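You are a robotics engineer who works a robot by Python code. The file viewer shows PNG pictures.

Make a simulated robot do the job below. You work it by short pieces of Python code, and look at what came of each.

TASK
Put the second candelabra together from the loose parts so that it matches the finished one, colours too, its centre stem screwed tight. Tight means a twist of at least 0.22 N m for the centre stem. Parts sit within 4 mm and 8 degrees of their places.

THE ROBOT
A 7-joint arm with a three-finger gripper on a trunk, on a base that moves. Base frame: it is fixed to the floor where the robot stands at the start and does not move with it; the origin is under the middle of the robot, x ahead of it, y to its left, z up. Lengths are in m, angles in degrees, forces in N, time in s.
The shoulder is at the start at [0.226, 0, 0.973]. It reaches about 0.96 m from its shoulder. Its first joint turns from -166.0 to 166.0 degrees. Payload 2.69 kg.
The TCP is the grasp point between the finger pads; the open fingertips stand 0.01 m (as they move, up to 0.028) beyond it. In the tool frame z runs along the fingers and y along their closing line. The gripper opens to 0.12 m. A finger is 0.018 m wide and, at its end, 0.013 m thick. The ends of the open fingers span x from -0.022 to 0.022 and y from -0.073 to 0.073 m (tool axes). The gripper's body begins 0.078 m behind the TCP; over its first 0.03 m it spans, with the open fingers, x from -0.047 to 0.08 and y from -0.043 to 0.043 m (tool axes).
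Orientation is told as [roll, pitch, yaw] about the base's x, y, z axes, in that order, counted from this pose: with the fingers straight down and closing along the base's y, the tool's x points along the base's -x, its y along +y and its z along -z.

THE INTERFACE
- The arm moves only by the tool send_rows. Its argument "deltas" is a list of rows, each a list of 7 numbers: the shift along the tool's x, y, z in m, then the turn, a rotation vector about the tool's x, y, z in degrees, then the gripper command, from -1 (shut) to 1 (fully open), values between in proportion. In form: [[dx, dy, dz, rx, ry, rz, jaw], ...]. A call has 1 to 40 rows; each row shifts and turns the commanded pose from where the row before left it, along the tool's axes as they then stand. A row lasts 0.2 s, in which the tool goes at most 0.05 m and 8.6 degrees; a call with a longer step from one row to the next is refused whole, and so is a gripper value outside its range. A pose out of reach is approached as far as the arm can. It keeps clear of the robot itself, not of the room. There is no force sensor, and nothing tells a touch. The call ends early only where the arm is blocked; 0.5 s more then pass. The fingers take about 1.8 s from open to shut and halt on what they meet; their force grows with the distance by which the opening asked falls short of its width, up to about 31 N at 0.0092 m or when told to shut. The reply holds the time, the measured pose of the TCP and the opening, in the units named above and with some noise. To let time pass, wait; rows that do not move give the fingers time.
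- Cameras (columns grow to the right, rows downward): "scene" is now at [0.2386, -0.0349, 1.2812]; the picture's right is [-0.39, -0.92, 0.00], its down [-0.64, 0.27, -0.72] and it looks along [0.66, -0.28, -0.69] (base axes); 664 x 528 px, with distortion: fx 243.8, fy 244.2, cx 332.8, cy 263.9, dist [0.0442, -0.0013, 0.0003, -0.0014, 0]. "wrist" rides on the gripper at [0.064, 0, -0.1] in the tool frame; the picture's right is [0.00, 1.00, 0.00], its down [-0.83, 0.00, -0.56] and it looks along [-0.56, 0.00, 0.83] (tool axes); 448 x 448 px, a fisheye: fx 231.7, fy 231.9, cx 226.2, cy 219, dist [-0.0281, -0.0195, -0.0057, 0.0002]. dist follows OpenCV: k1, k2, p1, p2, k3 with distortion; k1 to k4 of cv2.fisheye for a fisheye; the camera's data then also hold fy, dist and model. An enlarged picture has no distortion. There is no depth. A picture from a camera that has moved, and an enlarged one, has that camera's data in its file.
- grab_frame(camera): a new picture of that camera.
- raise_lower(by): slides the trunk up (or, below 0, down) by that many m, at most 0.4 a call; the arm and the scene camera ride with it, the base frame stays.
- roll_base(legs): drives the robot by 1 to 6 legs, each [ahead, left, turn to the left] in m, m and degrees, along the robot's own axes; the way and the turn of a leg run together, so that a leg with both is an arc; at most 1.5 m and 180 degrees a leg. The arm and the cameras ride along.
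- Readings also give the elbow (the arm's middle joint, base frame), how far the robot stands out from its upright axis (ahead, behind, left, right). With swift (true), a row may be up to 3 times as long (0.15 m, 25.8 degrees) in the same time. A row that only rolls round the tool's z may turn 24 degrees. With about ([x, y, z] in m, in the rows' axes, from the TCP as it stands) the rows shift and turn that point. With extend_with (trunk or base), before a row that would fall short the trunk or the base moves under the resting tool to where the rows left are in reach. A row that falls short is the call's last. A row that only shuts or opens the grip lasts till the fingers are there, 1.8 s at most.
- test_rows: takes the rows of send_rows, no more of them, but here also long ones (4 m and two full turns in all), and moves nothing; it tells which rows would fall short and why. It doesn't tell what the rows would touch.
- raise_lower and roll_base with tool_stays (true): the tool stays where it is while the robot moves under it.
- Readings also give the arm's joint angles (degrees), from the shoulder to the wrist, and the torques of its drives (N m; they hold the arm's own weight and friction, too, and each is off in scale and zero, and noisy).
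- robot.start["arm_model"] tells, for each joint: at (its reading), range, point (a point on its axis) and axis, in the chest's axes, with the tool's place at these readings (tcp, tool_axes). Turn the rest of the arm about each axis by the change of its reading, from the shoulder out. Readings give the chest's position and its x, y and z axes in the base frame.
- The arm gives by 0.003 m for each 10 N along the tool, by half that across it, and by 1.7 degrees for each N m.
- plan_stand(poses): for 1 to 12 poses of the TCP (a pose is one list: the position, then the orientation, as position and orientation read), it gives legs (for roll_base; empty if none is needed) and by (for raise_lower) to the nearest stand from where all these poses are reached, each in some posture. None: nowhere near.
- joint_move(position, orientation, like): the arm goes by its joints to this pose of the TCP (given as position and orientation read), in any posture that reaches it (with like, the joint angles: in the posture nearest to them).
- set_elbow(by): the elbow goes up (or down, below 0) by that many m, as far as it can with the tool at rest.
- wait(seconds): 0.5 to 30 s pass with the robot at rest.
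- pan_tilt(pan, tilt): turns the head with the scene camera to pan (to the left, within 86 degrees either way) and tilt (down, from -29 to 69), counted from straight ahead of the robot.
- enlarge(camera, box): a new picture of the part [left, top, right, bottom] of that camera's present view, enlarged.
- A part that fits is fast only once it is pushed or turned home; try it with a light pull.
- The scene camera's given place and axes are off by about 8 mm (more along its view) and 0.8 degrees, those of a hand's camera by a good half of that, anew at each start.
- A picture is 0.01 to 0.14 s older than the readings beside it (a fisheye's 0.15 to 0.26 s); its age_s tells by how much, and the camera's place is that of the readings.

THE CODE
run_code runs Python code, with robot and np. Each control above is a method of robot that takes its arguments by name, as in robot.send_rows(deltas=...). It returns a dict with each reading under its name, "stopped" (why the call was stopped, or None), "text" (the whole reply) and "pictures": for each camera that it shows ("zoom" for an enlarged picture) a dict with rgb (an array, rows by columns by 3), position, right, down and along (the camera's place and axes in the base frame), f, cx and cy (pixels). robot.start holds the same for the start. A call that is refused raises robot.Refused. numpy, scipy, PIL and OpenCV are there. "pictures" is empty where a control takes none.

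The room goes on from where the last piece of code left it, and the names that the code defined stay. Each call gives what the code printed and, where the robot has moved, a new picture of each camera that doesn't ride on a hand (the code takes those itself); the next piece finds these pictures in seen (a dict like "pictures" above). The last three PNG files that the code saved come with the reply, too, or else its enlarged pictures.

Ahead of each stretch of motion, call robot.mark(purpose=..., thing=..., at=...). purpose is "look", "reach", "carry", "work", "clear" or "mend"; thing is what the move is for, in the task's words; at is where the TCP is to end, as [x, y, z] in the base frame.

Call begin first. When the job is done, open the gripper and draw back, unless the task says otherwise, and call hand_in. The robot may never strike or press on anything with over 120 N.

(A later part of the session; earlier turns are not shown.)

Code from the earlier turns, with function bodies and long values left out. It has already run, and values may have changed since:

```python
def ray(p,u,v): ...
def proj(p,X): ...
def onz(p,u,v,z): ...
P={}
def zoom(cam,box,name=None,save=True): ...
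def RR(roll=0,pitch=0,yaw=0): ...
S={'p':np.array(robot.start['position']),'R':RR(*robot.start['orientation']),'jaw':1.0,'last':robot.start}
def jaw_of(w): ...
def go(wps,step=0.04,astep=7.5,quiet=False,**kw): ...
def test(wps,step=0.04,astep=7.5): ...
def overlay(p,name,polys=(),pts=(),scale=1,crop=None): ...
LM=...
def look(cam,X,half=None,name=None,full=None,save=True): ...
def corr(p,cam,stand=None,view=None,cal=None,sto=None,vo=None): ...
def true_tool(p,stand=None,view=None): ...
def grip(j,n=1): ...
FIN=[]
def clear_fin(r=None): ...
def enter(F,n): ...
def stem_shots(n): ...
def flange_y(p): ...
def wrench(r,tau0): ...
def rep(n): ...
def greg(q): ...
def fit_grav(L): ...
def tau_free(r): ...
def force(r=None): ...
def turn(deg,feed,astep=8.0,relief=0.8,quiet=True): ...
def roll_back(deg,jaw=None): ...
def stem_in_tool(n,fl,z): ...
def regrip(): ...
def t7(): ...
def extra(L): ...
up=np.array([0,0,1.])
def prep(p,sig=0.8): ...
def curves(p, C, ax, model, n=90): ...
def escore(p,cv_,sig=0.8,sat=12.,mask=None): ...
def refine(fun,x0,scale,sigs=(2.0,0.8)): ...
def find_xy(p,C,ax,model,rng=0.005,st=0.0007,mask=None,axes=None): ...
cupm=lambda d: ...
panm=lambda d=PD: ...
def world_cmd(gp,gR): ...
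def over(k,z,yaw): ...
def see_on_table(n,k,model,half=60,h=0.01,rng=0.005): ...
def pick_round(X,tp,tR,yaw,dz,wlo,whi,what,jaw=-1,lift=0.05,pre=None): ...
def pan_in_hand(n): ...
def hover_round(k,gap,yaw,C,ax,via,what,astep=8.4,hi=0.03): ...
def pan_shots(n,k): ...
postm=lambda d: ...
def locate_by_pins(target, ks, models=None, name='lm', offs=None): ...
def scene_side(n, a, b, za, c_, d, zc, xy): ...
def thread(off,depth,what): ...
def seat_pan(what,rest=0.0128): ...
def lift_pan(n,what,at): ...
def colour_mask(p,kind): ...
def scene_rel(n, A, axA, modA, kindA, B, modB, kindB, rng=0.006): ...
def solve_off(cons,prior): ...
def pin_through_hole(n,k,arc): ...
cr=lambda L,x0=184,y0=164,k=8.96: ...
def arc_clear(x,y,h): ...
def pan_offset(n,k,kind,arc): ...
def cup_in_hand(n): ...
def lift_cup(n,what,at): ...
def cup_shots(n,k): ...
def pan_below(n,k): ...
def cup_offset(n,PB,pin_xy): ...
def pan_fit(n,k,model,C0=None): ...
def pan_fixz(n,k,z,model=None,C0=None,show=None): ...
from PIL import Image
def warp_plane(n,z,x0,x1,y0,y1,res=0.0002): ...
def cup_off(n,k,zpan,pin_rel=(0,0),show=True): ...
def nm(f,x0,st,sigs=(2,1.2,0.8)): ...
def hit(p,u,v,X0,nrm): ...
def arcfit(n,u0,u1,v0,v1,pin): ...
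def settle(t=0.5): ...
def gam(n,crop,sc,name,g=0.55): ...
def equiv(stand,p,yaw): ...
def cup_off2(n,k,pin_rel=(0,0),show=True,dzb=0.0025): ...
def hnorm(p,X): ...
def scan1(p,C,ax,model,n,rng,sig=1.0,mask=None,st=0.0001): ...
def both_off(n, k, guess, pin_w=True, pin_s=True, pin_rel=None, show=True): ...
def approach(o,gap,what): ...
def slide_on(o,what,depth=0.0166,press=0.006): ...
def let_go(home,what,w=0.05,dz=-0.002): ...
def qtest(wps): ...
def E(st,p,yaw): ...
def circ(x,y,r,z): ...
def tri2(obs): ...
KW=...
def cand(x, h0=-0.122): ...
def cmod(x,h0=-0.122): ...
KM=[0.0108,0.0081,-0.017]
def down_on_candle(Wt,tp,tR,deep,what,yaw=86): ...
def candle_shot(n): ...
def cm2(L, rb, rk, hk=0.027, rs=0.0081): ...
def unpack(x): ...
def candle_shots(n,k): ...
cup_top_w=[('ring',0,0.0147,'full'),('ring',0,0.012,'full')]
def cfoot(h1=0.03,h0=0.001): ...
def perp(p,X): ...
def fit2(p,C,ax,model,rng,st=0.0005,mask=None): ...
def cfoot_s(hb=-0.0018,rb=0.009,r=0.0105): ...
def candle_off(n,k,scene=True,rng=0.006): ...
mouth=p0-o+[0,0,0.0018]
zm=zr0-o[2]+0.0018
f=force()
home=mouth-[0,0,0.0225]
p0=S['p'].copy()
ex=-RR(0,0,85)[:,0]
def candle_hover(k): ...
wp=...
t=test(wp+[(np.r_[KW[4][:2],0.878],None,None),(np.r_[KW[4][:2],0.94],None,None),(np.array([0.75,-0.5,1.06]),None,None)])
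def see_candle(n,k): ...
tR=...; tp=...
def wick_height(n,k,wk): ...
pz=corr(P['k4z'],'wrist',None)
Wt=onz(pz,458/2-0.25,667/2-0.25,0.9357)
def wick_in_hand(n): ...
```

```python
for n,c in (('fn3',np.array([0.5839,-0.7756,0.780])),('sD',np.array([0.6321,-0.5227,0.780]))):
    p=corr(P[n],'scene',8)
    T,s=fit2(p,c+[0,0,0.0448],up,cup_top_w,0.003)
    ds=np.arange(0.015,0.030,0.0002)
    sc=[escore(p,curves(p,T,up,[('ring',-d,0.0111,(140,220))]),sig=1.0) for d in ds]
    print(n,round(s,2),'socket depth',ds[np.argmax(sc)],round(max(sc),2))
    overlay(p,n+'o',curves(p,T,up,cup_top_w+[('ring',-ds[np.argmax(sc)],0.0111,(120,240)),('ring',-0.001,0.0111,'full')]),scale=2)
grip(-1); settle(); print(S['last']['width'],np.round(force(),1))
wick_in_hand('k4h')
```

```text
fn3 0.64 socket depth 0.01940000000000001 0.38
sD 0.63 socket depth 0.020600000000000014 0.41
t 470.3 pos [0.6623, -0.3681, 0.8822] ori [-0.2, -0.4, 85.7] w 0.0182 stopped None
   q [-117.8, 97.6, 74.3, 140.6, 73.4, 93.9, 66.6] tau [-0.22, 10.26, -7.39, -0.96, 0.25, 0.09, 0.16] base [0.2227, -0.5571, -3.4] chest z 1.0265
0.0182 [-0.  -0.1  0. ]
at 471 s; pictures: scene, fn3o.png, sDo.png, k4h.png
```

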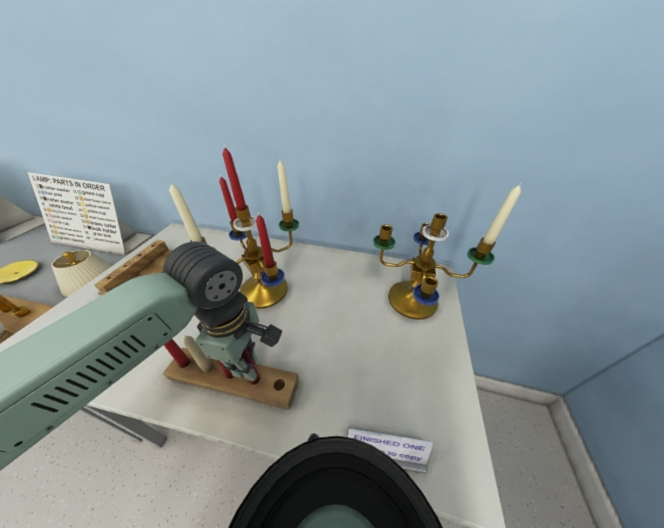

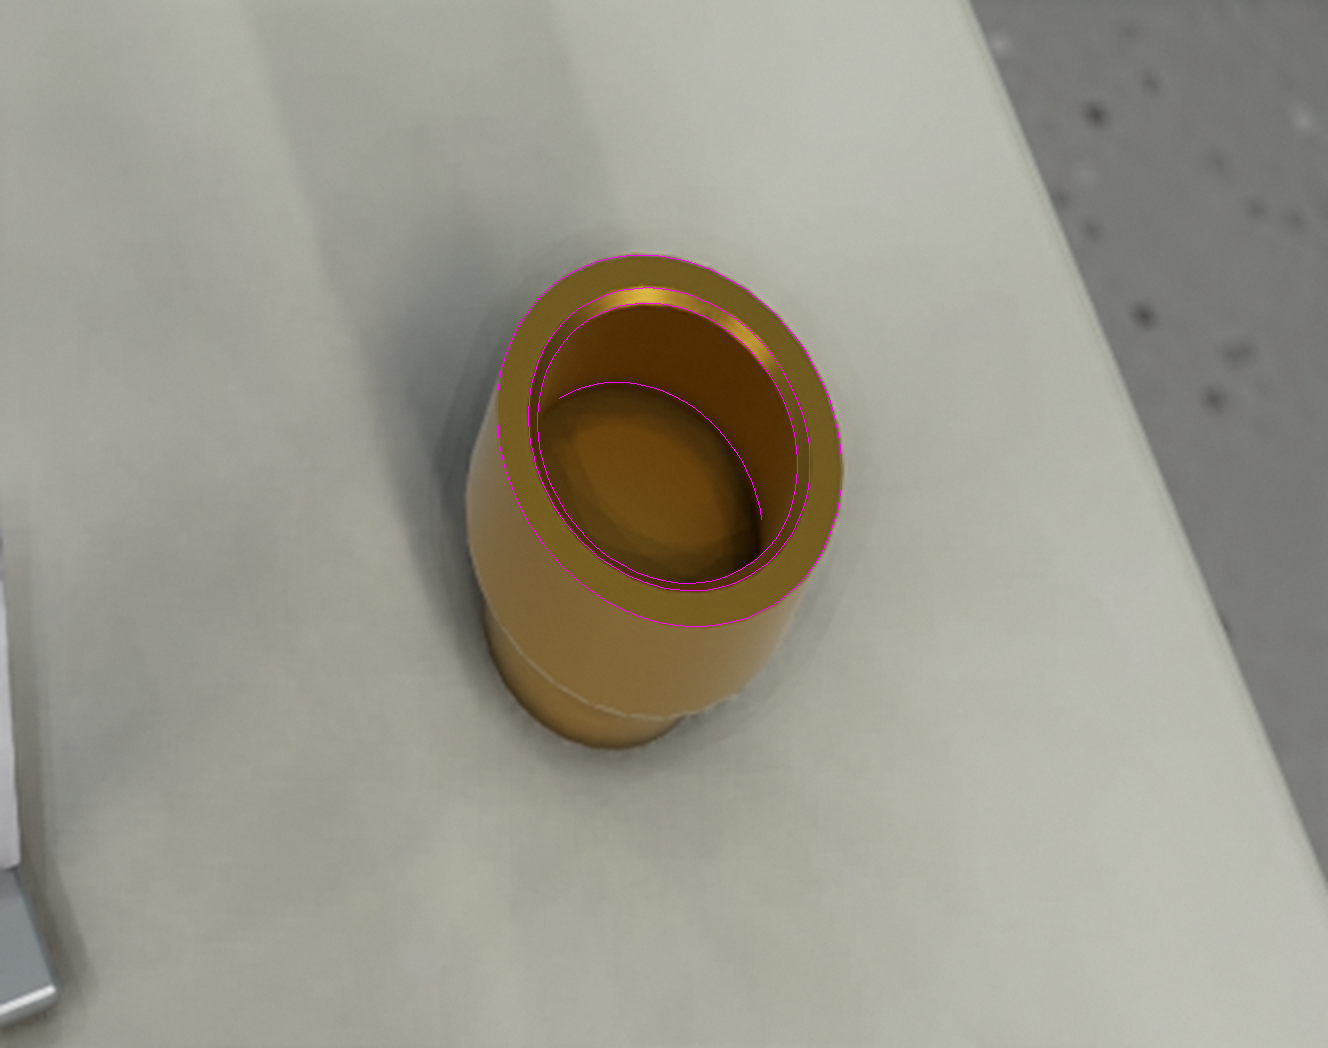

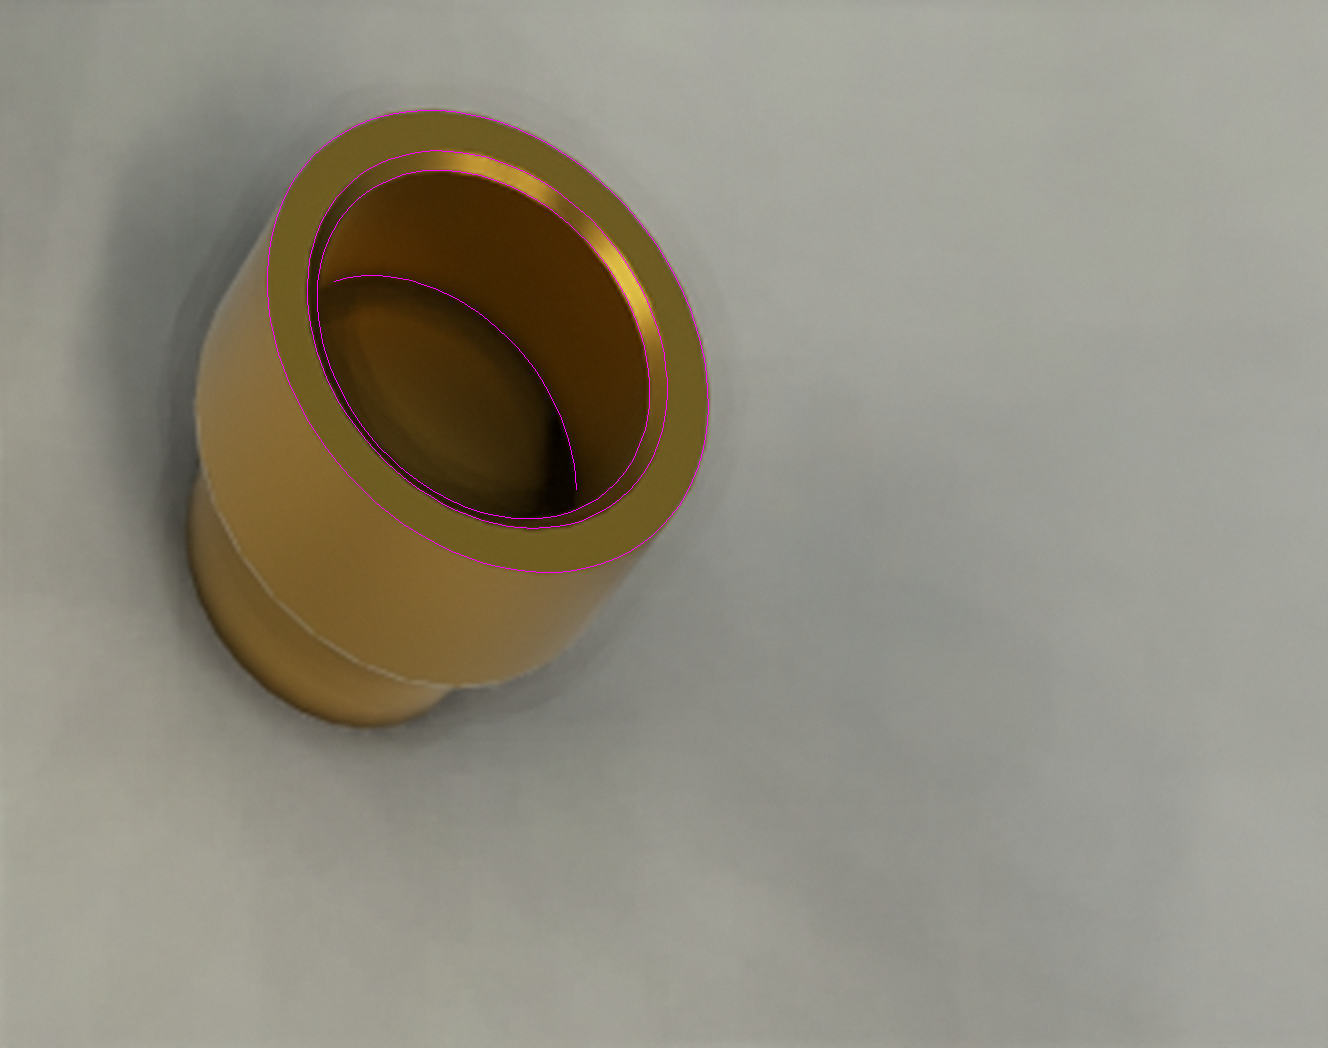

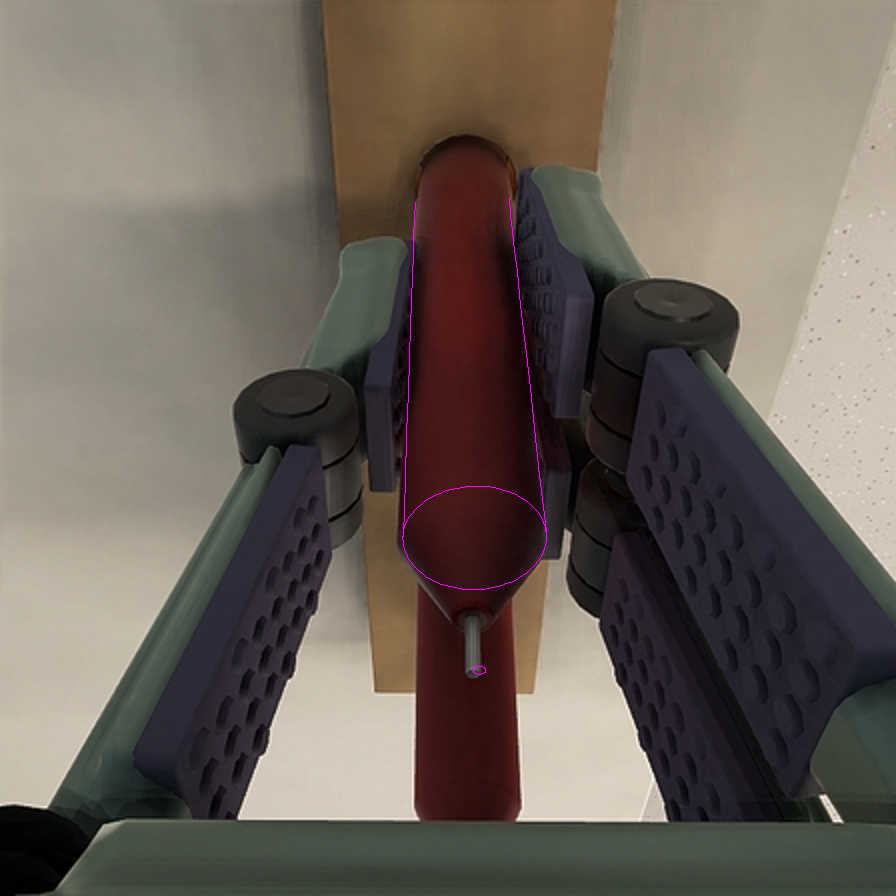

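```python
CC=np.array([0.0,0.0016,0.0972]); CA=np.array([0.0,-0.0105,-1.0]); CA/=np.linalg.norm(CA)
def out_of_rack():
    p0=S['p'].copy()
    return [(p0+[0,0,0.01],None,None,0.005),(p0+[0,0,0.032],None,None,0.012),(p0+[0.012,-0.014,0.085],None,None,0.03)]
via=out_of_rack()+[(np.array([0.73,-0.47,1.06]),None,None),(np.array([0.86,-0.57,1.135]),None,None),(np.array([0.98,-0.625,1.135]),None,None),(np.array([1.035,-0.675,1.112]),None,None)]
hover_round('cF',0.012,85,CC,CA,via,'red candle to the far arm',hi=0.006)
settle()
candle_shots('q5','cF')
o=candle_off('q5','cF',scene=False)
Image.fromarray(P['q5s']['rgb']).resize((1328,1048),Image.LANCZOS).save('q5s.png')
```

```text
24 every row is in reach
t 476.1 pos [1.0709, -0.7368, 1.0736] ori [-0.6, 0.4, 84.7] w 0.0182 stopped None
   q [-8.8, 115.4, 90.1, 37.1, 73.9, 109.1, 60.9] tau [-0.25, 21.34, -5.44, -0.71, 0.21, 0.07, 0.21] base [0.2227, -0.557, -3.4] chest z 1.0244
   err mm [-0.4135  1.2809 -3.2649] deg [-0.1269 -0.0003 -0.262 ]
([np.float64(0.238), np.float64(0.238), np.float64(0.379)], array([ 0.773, -0.573,  1.179]))
wrist alone [-0.3  -1.25  9.31] scores 0.73 0.47 foot vs model [-0.06 -2.76 -0.85] 
offset mm [-0.3  -1.25  9.31] res [ 0. -0. -0.] tilt [0.08 0.22]
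at 477 s; pictures: scene, q5.png, q5s.png
```

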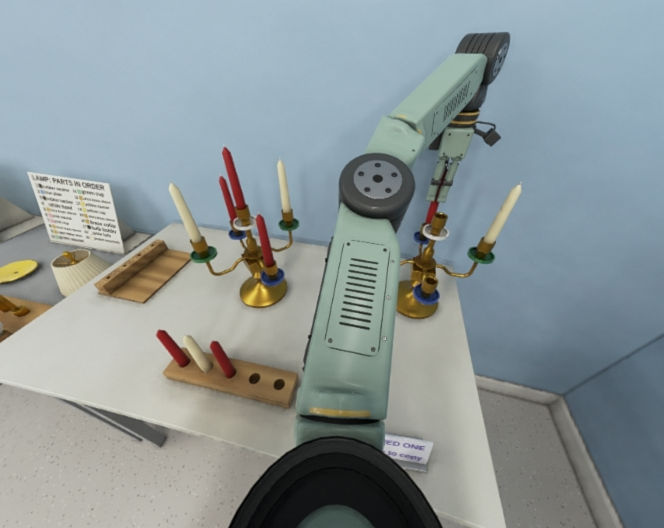

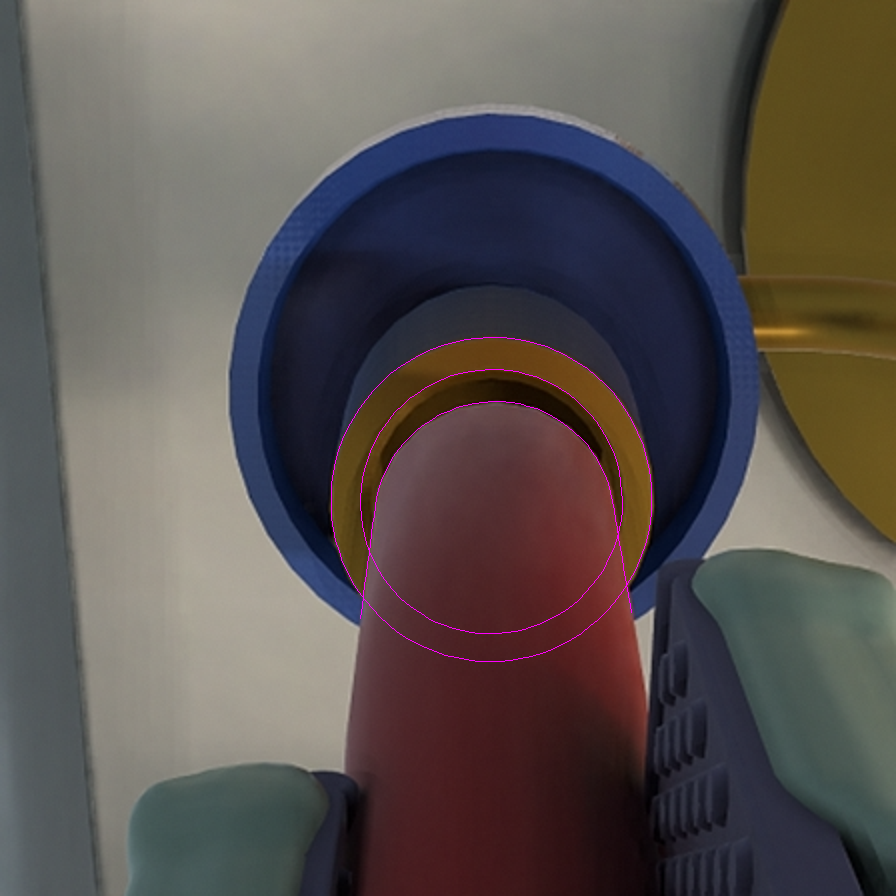

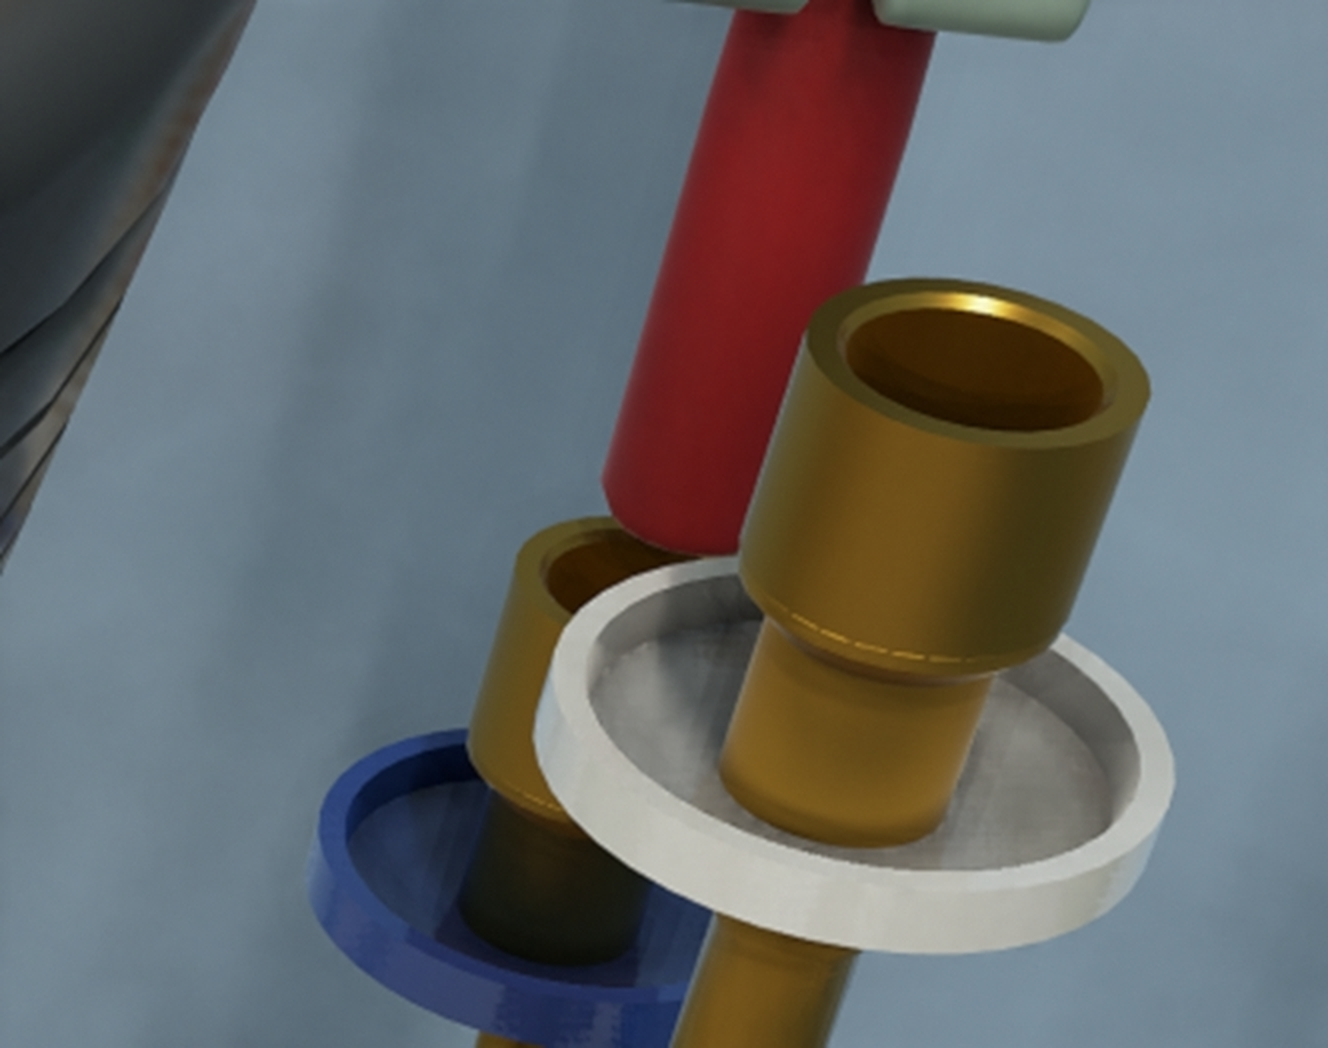

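```python
o=candle_off('q5','cF',scene=True,rng=0.004)
```

```text
wrist alone [-0.3  -1.25  9.31] scores 0.73 0.47 foot vs model [-0.06 -2.76 -0.85] scene scores 0.35 0.53, lean to the right by scene -0.76 deg
offset mm [-0.34 -2.07 11.78] res [ 0.   -0.11  2.47 -0.02  0.08] tilt [0.08 0.22]
at 477 s; pictures: q5.png, q5s.png
```

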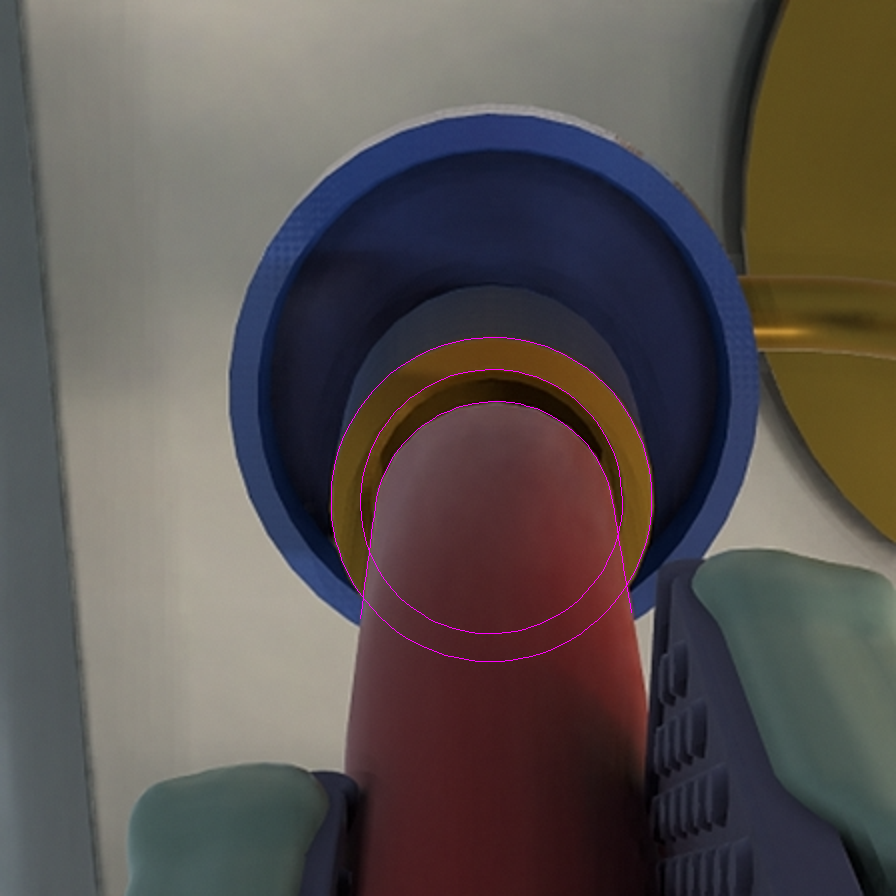

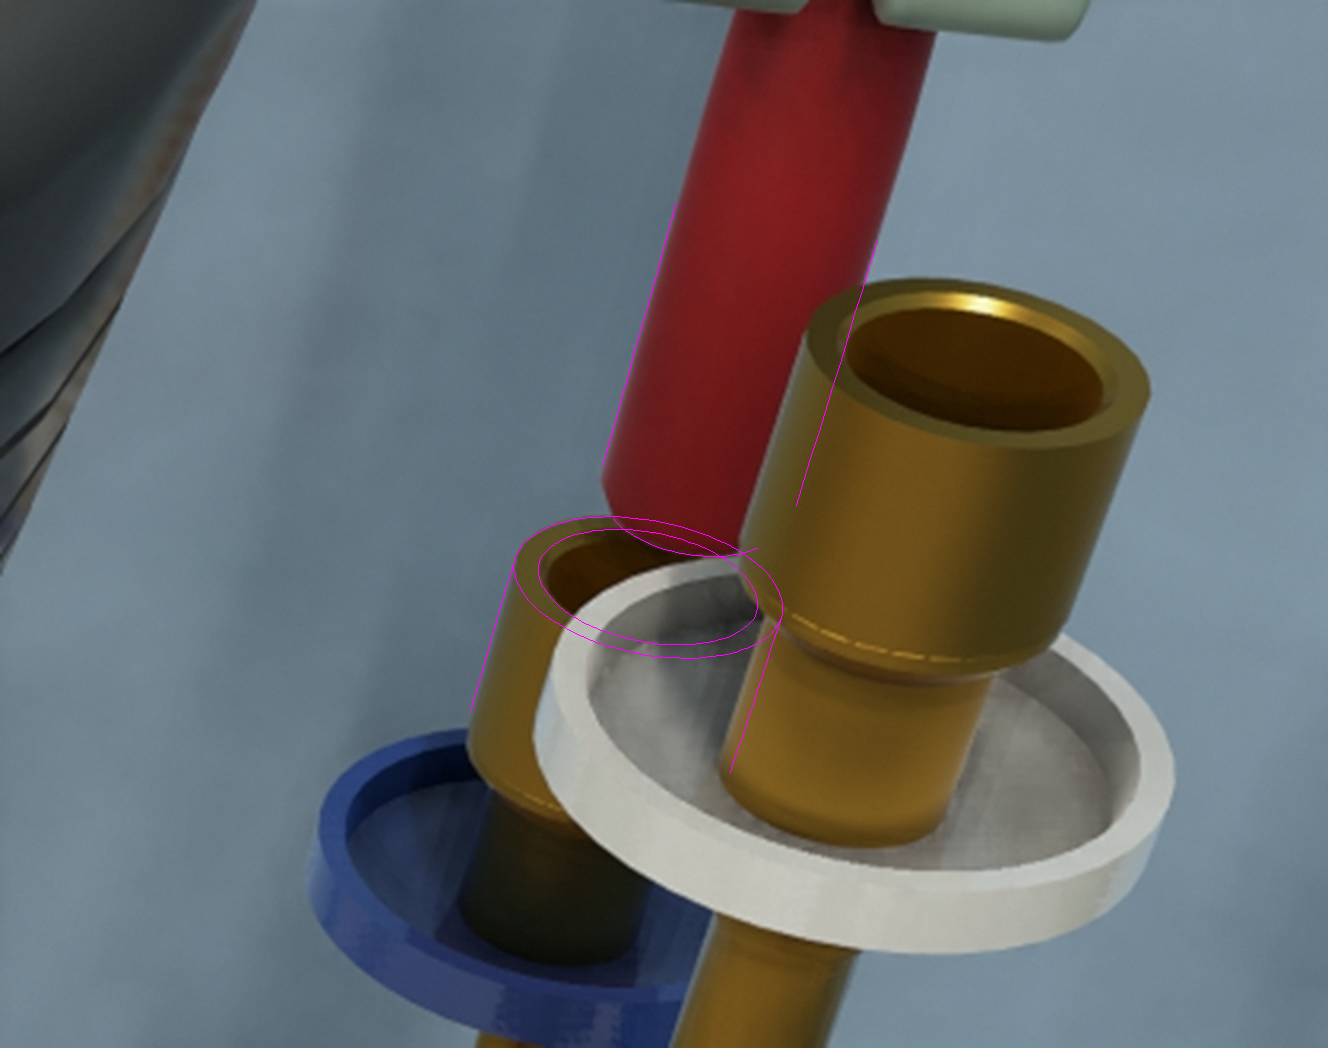

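```python
from scipy.spatial.transform import Rotation as Rot
def put_candle(o,lean_vec,what,press=0.006):
    # lean_vec: horizontal part of the candle's axis (world); turned out about the foot
    p0=S['p'].copy(); R0=S['R'].copy(); zr0=S['last']['position'][2]
    a=np.r_[lean_vec[:2],1.0]; a/=np.linalg.norm(a); D=Rot.from_rotvec(np.cross(a,up)).as_matrix()
    arm=-R0@CC
    mouth=p0-arm+D@arm-o+[0,0,0.0018]; R1=D@R0; zm=zr0-o[2]+0.0018
    robot.mark(purpose='carry',thing=what,at=list(map(float,mouth-[0,0,0.022])))
    go([(mouth+[0,0,0.005],R1,None,0.005),(mouth+[0,0,0.0015],None,None),(mouth-[0,0,0.009],None,None,0.004)],quiet=True)
    f=force(); print('cmd 9: depth',round((zm-S['last']['position'][2])*1000,1),np.round(f,1))
    if f[2]<-3: return None
    robot.mark(purpose='work',thing='press home: '+what,at=list(map(float,mouth-[0,0,0.022])))
    go([(mouth-[0,0,0.022+press],None,None,0.005)],quiet=True)
    f=force(); print('pressed: depth',round((zm-S['last']['position'][2])*1000,1),np.round(f,1))
    return mouth-[0,0,0.022]
home=put_candle(o,np.radians([0.1,0.75]),'red candle in the far cup')
look('scene',LM['cF']+[0,0,0.01],30,'q6s')
zoom('wrist',(186,105,266,185),'q6',save=True)
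```

```text
cmd 9: depth 7.1 [0.5 0.2 0.1]
pressed: depth 22.6 [-0.  -0.4 -7. ]
at 479 s; pictures: scene, q6s.png, q6.png
```

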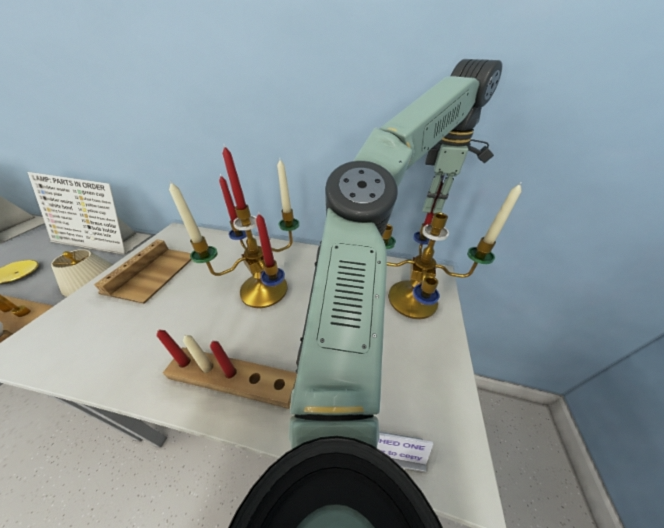

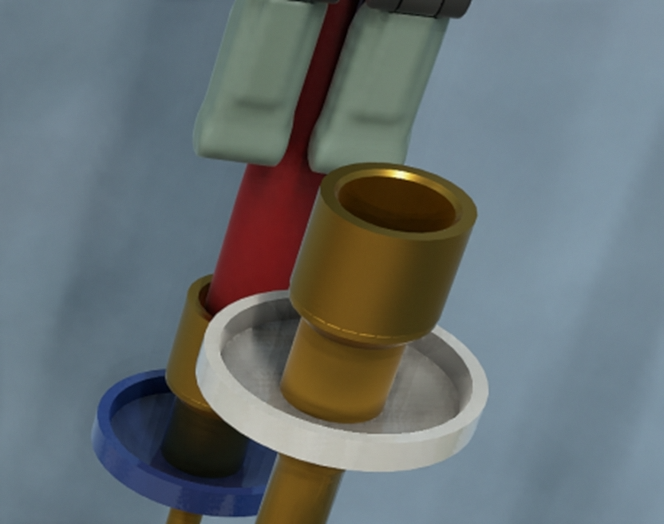

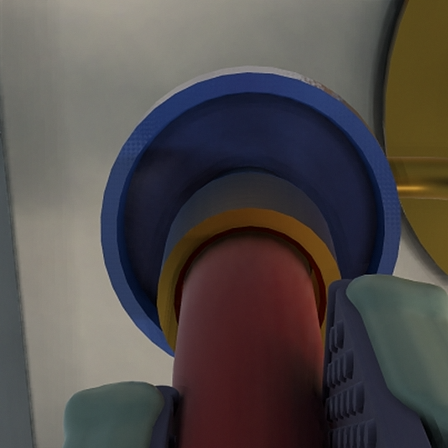

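```python
let_go(home,'red candle in the far cup',w=0.055,dz=-0.002)
p0=S['p'].copy(); ex=-RR(0,0,85)[:,0]
def candle_hover(k):
    Kh=np.r_[KW[k][:2],0.982]
    return [(Kh+[0.025,-0.05,0.045],RR(0,0,86),jaw_of(0.05)),(Kh+[0.004,-0.004,0.015],None,None),(Kh,None,None)]
wp=[(p0+ex*0.02+[0,0,0.022],RR(0,0,85),None,0.015),(p0+ex*0.055+[0,0,0.038],None,None,0.02),(np.array([1.02,-0.635,1.10]),None,None),(np.array([0.84,-0.55,1.09]),None,None),(np.array([0.72,-0.43,1.05]),None,None)]+candle_hover(3)
t=test(wp+[(np.r_[KW[3][:2],0.878],None,None),(np.r_[KW[3][:2],0.94],None,None),(np.array([0.73,-0.45,1.06]),None,None)])
def see_candle(n,k):
    u=np.ravel(proj(corr(robot.grab_frame(camera='wrist')['pictures']['wrist'],'wrist',None),KW[k]-[0,0,0.05]))
    zoom('wrist',(int(u[0]-60),int(u[1]-60),int(u[0]+60),int(u[1]+60)),n,save=False)
    pz=corr(P[n],'wrist',None); w=np.ravel(proj(pz,KW[k]))
    c=(int(w[0])-40,int(w[1])-50,int(w[0])+40,int(w[1])+30)
    Image.fromarray(P[n]['rgb']).crop(c).resize((800,800),Image.LANCZOS).save(n+'.png')
    print('crop',c,'expected at',(w-c[:2]+0.5)*10)
    return pz,c
if 'every row' in (t['text'] if isinstance(t,dict) else t):
    robot.mark(purpose='reach',thing='red candle for the near arm',at=list(map(float,np.r_[KW[3][:2],0.881])))
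    go(wp); settle(); print(clear_fin())
    zoom('scene',(380,160,540,290),'new6',save=True)
    pz,cr=see_candle('k3z',3)
```

```text
before release [ 0.7  0.3 -1.7]
t 480.9 pos [1.0723, -0.7378, 1.0421] ori [-0.8, -0.5, 84.7] w 0.0551 stopped None
   q [-12.0, 113.3, 90.1, 44.3, 74.1, 105.9, 57.7] tau [-0.29, 21.08, -6.1, -0.91, 0.25, 0.07, 0.15] base [0.2227, -0.5571, -3.4] chest z 1.0245
31 every row is in reach
t 485.5 pos [0.6686, -0.3121, 0.9794] ori [0.1, 0.0, 86.1] w 0.05 stopped None
   q [-119.6, 105.0, 64.6, 125.8, 62.4, 100.7, 78.5] tau [0.04, 11.57, -8.28, -2.17, 0.22, 0.15, 0.11] base [0.2227, -0.5571, -3.4] chest z 1.0247
   err mm [ 2.5  3.6 -2.6] deg [0.0069 0.0998 0.1   ]
([np.float64(0.45), np.float64(0.217), np.float64(0.187)], array([ 0.323, -0.248,  1.133]))
crop (186, 275, 266, 355) expected at [406.5837 510.8466]
at 486 s; pictures: scene, new6.png, k3z.png
```

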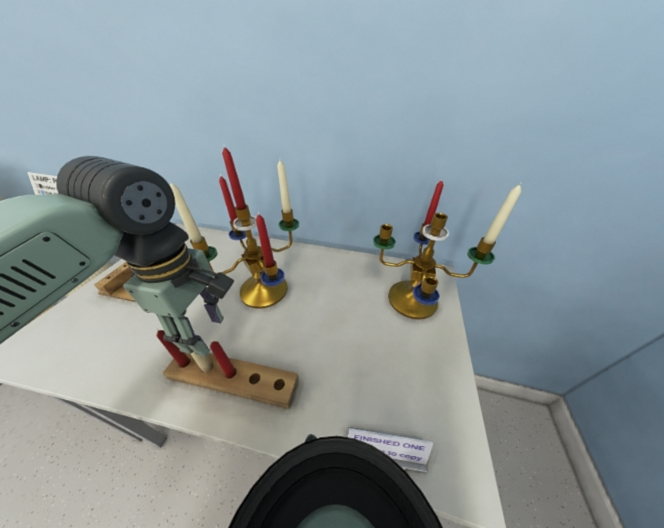

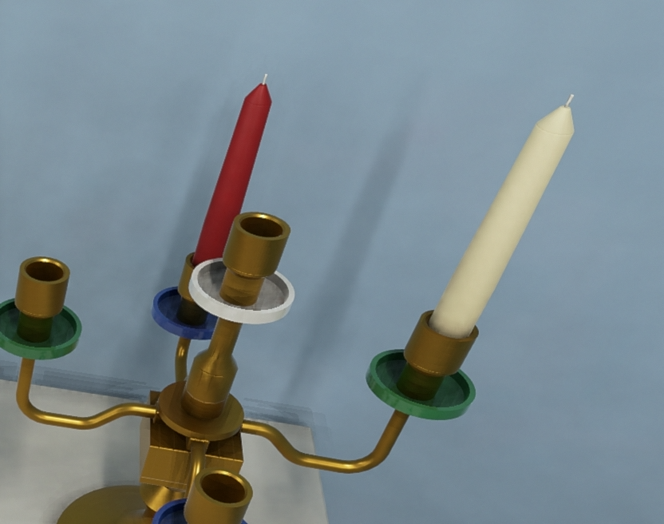

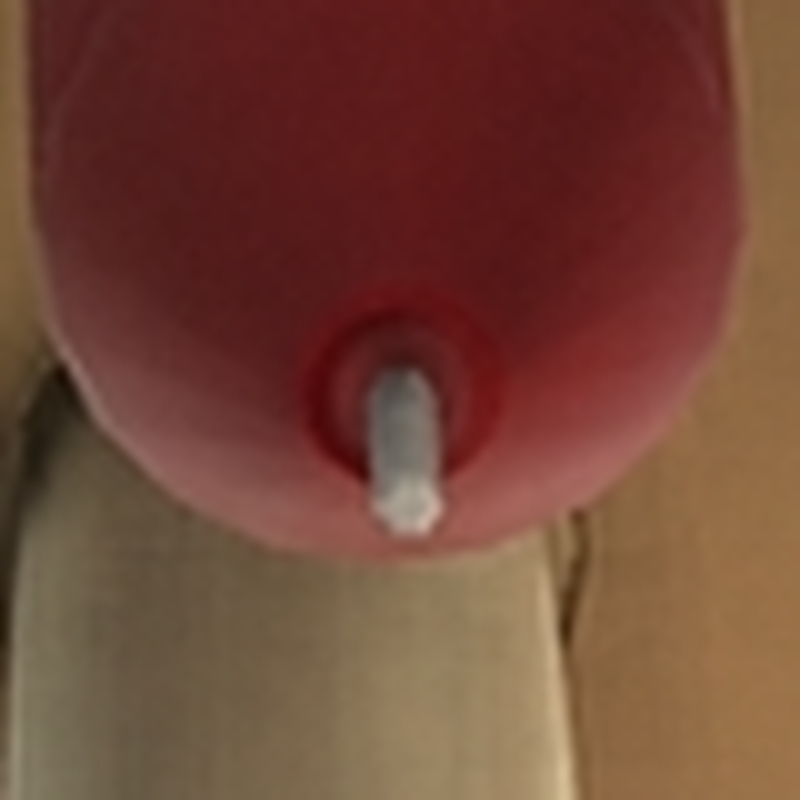

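```python
wick_height('new6','cR',(572,95))
def wick_at(n,pz,cr,u,v):
    Wt=onz(pz,cr[0]+u/10-0.5,cr[1]+v/10-0.5,0.9357); tp,tR=true_tool(P[n],None); print(Wt,np.round(tR.T@(Wt-tp)*1000,1)); return Wt,tp,tR
Wt,tp,tR=wick_at('k3z',pz,cr,409,506)
down_on_candle(Wt,tp,tR,0.055,'red candle for the near arm')
wick_in_hand('k3g')
```

```text
cR [ 0.9509 -0.84    1.0133] 0.58 wick above cup top 132.5 side 1.1
[ 0.666  -0.3158  0.9357] [ 2.8  2.1 43.5]
[0.6659, -0.318, 0.8842] [0.2, -0.1, 86.1] [-0.2 -0.1 -0.1]
at 488 s; pictures: scene, k3g.png
```

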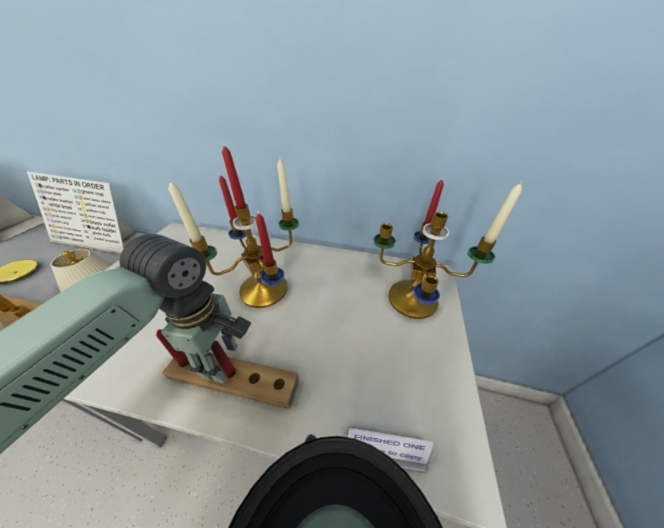

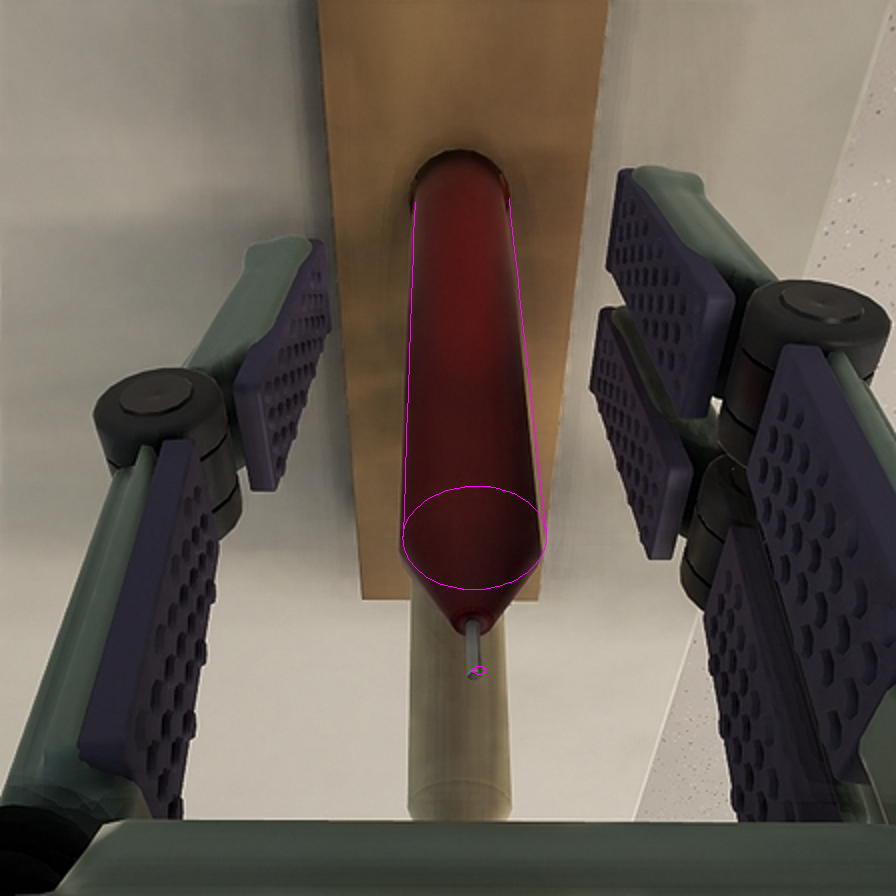

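```python
grip(-1); w=S['last']['width']; assert 0.015<w<0.022
CC=np.array([-0.001,0.0002,0.0975]); CA=np.array([0.005,0.0,-1.0]); CA/=np.linalg.norm(CA)
robot.mark(purpose='carry',thing='red candle to the near arm',at=list(map(float,LM['cN']+[0,0,0.11])))
via=out_of_rack()+[(np.array([0.725,-0.45,1.05]),None,None),(np.array([0.80,-0.64,1.085]),None,None)]
hover_round('cN',0.012,85,CC,CA,via,'red candle to the near arm',hi=0.008)
settle()
candle_shots('q7','cN')
o=candle_off('q7','cN')
```

```text
t 488.9 pos [0.6658, -0.318, 0.8842] ori [0.1, 0.0, 85.5] w 0.0175 stopped None
   q [-119.6, 95.5, 74.8, 133.3, 75.5, 97.2, 75.8] tau [-0.32, 11.23, -8.29, -0.69, 0.29, 0.06, 0.15] base [0.2227, -0.5571, -3.4] chest z 1.0226
20 every row is in reach
t 493.4 pos [0.8523, -0.7196, 1.0746] ori [-0.2, 0.2, 85.0] w 0.0175 stopped None
   q [-40.8, 115.8, 66.7, 100.1, 59.4, 105.6, 22.7] tau [-0.38, 13.15, -8.61, -2.92, 0.15, 0.13, 0.2] base [0.2227, -0.5571, -3.4] chest z 1.0248
   err mm [ 2.7756  1.4571 -1.6162] deg [ 0.1605 -0.0591  0.0016]
([np.float64(0.168), np.float64(0.168), np.float64(0.357)], array([ 0.718, -0.403,  1.194]))
wrist alone [0.56 0.29 9.84] scores 0.67 0.51 foot vs model [ 0.21 -0.33 -0.1 ] scene scores 0.48 0.67, lean to the right by scene -0.01 deg
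offset mm [ 0.54 -0.08 10.99] res [ 0.01 -0.03  1.15 -0.01  0.05] tilt [-0.25 -0.08]
at 494 s; pictures: scene, q7.png, q7s.png
```

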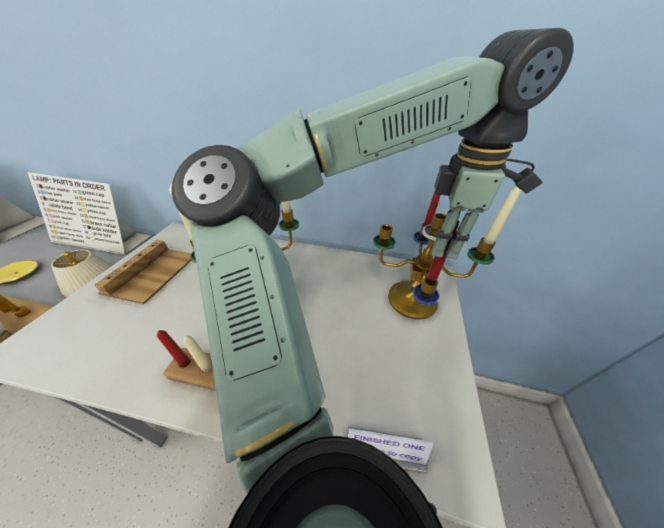

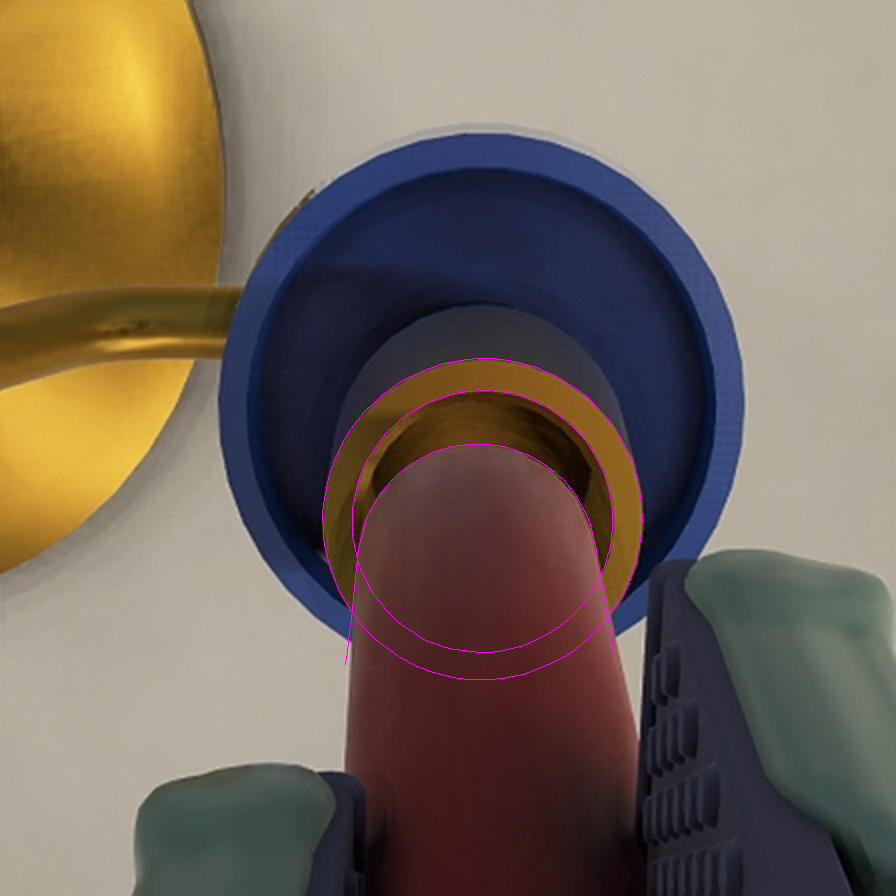

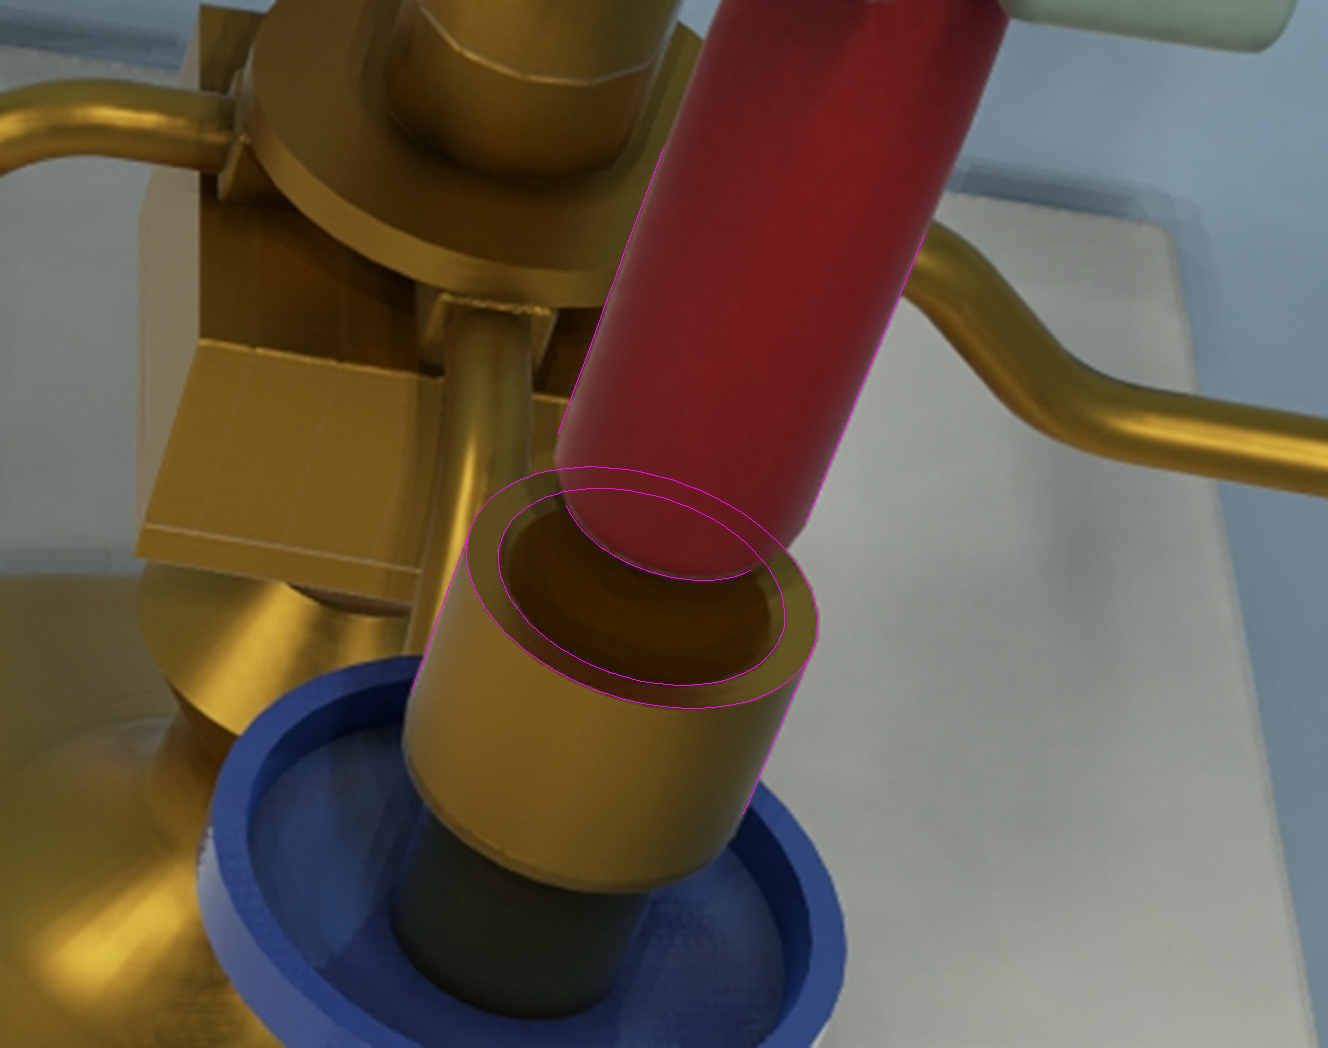

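```python
home=put_candle(o,np.radians([-0.2,0.0]),'red candle in the near cup')
assert home is not None
look('scene',LM['cN']+[0,0,0.01],30,'q8s')
let_go(home,'red candle in the near cup',w=0.055,dz=-0.002)
p0=S['p'].copy(); ex=-RR(0,0,85)[:,0]
wp=[(p0+ex*0.02+[0,0,0.018],RR(0,0,85),None,0.015),(p0+ex*0.06+[0,0,0.034],None,None,0.02),(np.array([0.79,-0.56,1.07]),None,None),(np.array([0.71,-0.40,1.045]),None,None)]+candle_hover(2)
t=test(wp+[(np.r_[KW[2][:2],0.878],None,None),(np.r_[KW[2][:2],0.94],None,None),(np.array([0.71,-0.40,1.06]),None,None)])
if 'every row' in (t['text'] if isinstance(t,dict) else t):
    robot.mark(purpose='reach',thing='cream candle for the left arm',at=list(map(float,np.r_[KW[2][:2],0.881])))
    go(wp); settle(); print(clear_fin())
    zoom('scene',(365,170,545,320),'new7',save=True)
    pz,cr=see_candle('k2z',2)
```

```text
cmd 9: depth 8.2 [ 0.2 -0.3 -0.7]
pressed: depth 24.4 [ 0.6 -1.9 -9.5]
before release [ 0.4 -0.4 -1.8]
t 497.7 pos [0.8508, -0.7205, 1.0441] ori [0.2, 0.3, 85.1] w 0.0552 stopped None
   q [-41.1, 113.6, 69.0, 103.5, 61.0, 103.0, 21.5] tau [-0.34, 12.63, -8.88, -2.42, 0.21, 0.05, 0.14] base [0.2227, -0.5571, -3.4] chest z 1.0248
30 every row is in reach
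t 502.1 pos [0.67, -0.2589, 0.9814] ori [-0.1, 0.3, 85.7] w 0.05 stopped None
   q [-119.9, 104.6, 67.4, 118.1, 65.8, 102.0, 87.5] tau [-0.2, 12.72, -8.91, -1.52, 0.27, 0.06, 0.1] base [0.2227, -0.5571, -3.4] chest z 1.0247
   err mm [ 0.   2.1 -0.6] deg [-0.3065 -0.078  -0.2997]
([np.float64(0.45), np.float64(0.196), np.float64(0.183)], array([ 0.321, -0.247,  1.129]))
crop (185, 275, 265, 355) expected at [412.2201 508.9131]
at 503 s; pictures: scene, q8s.png, new7.png, k2z.png
```

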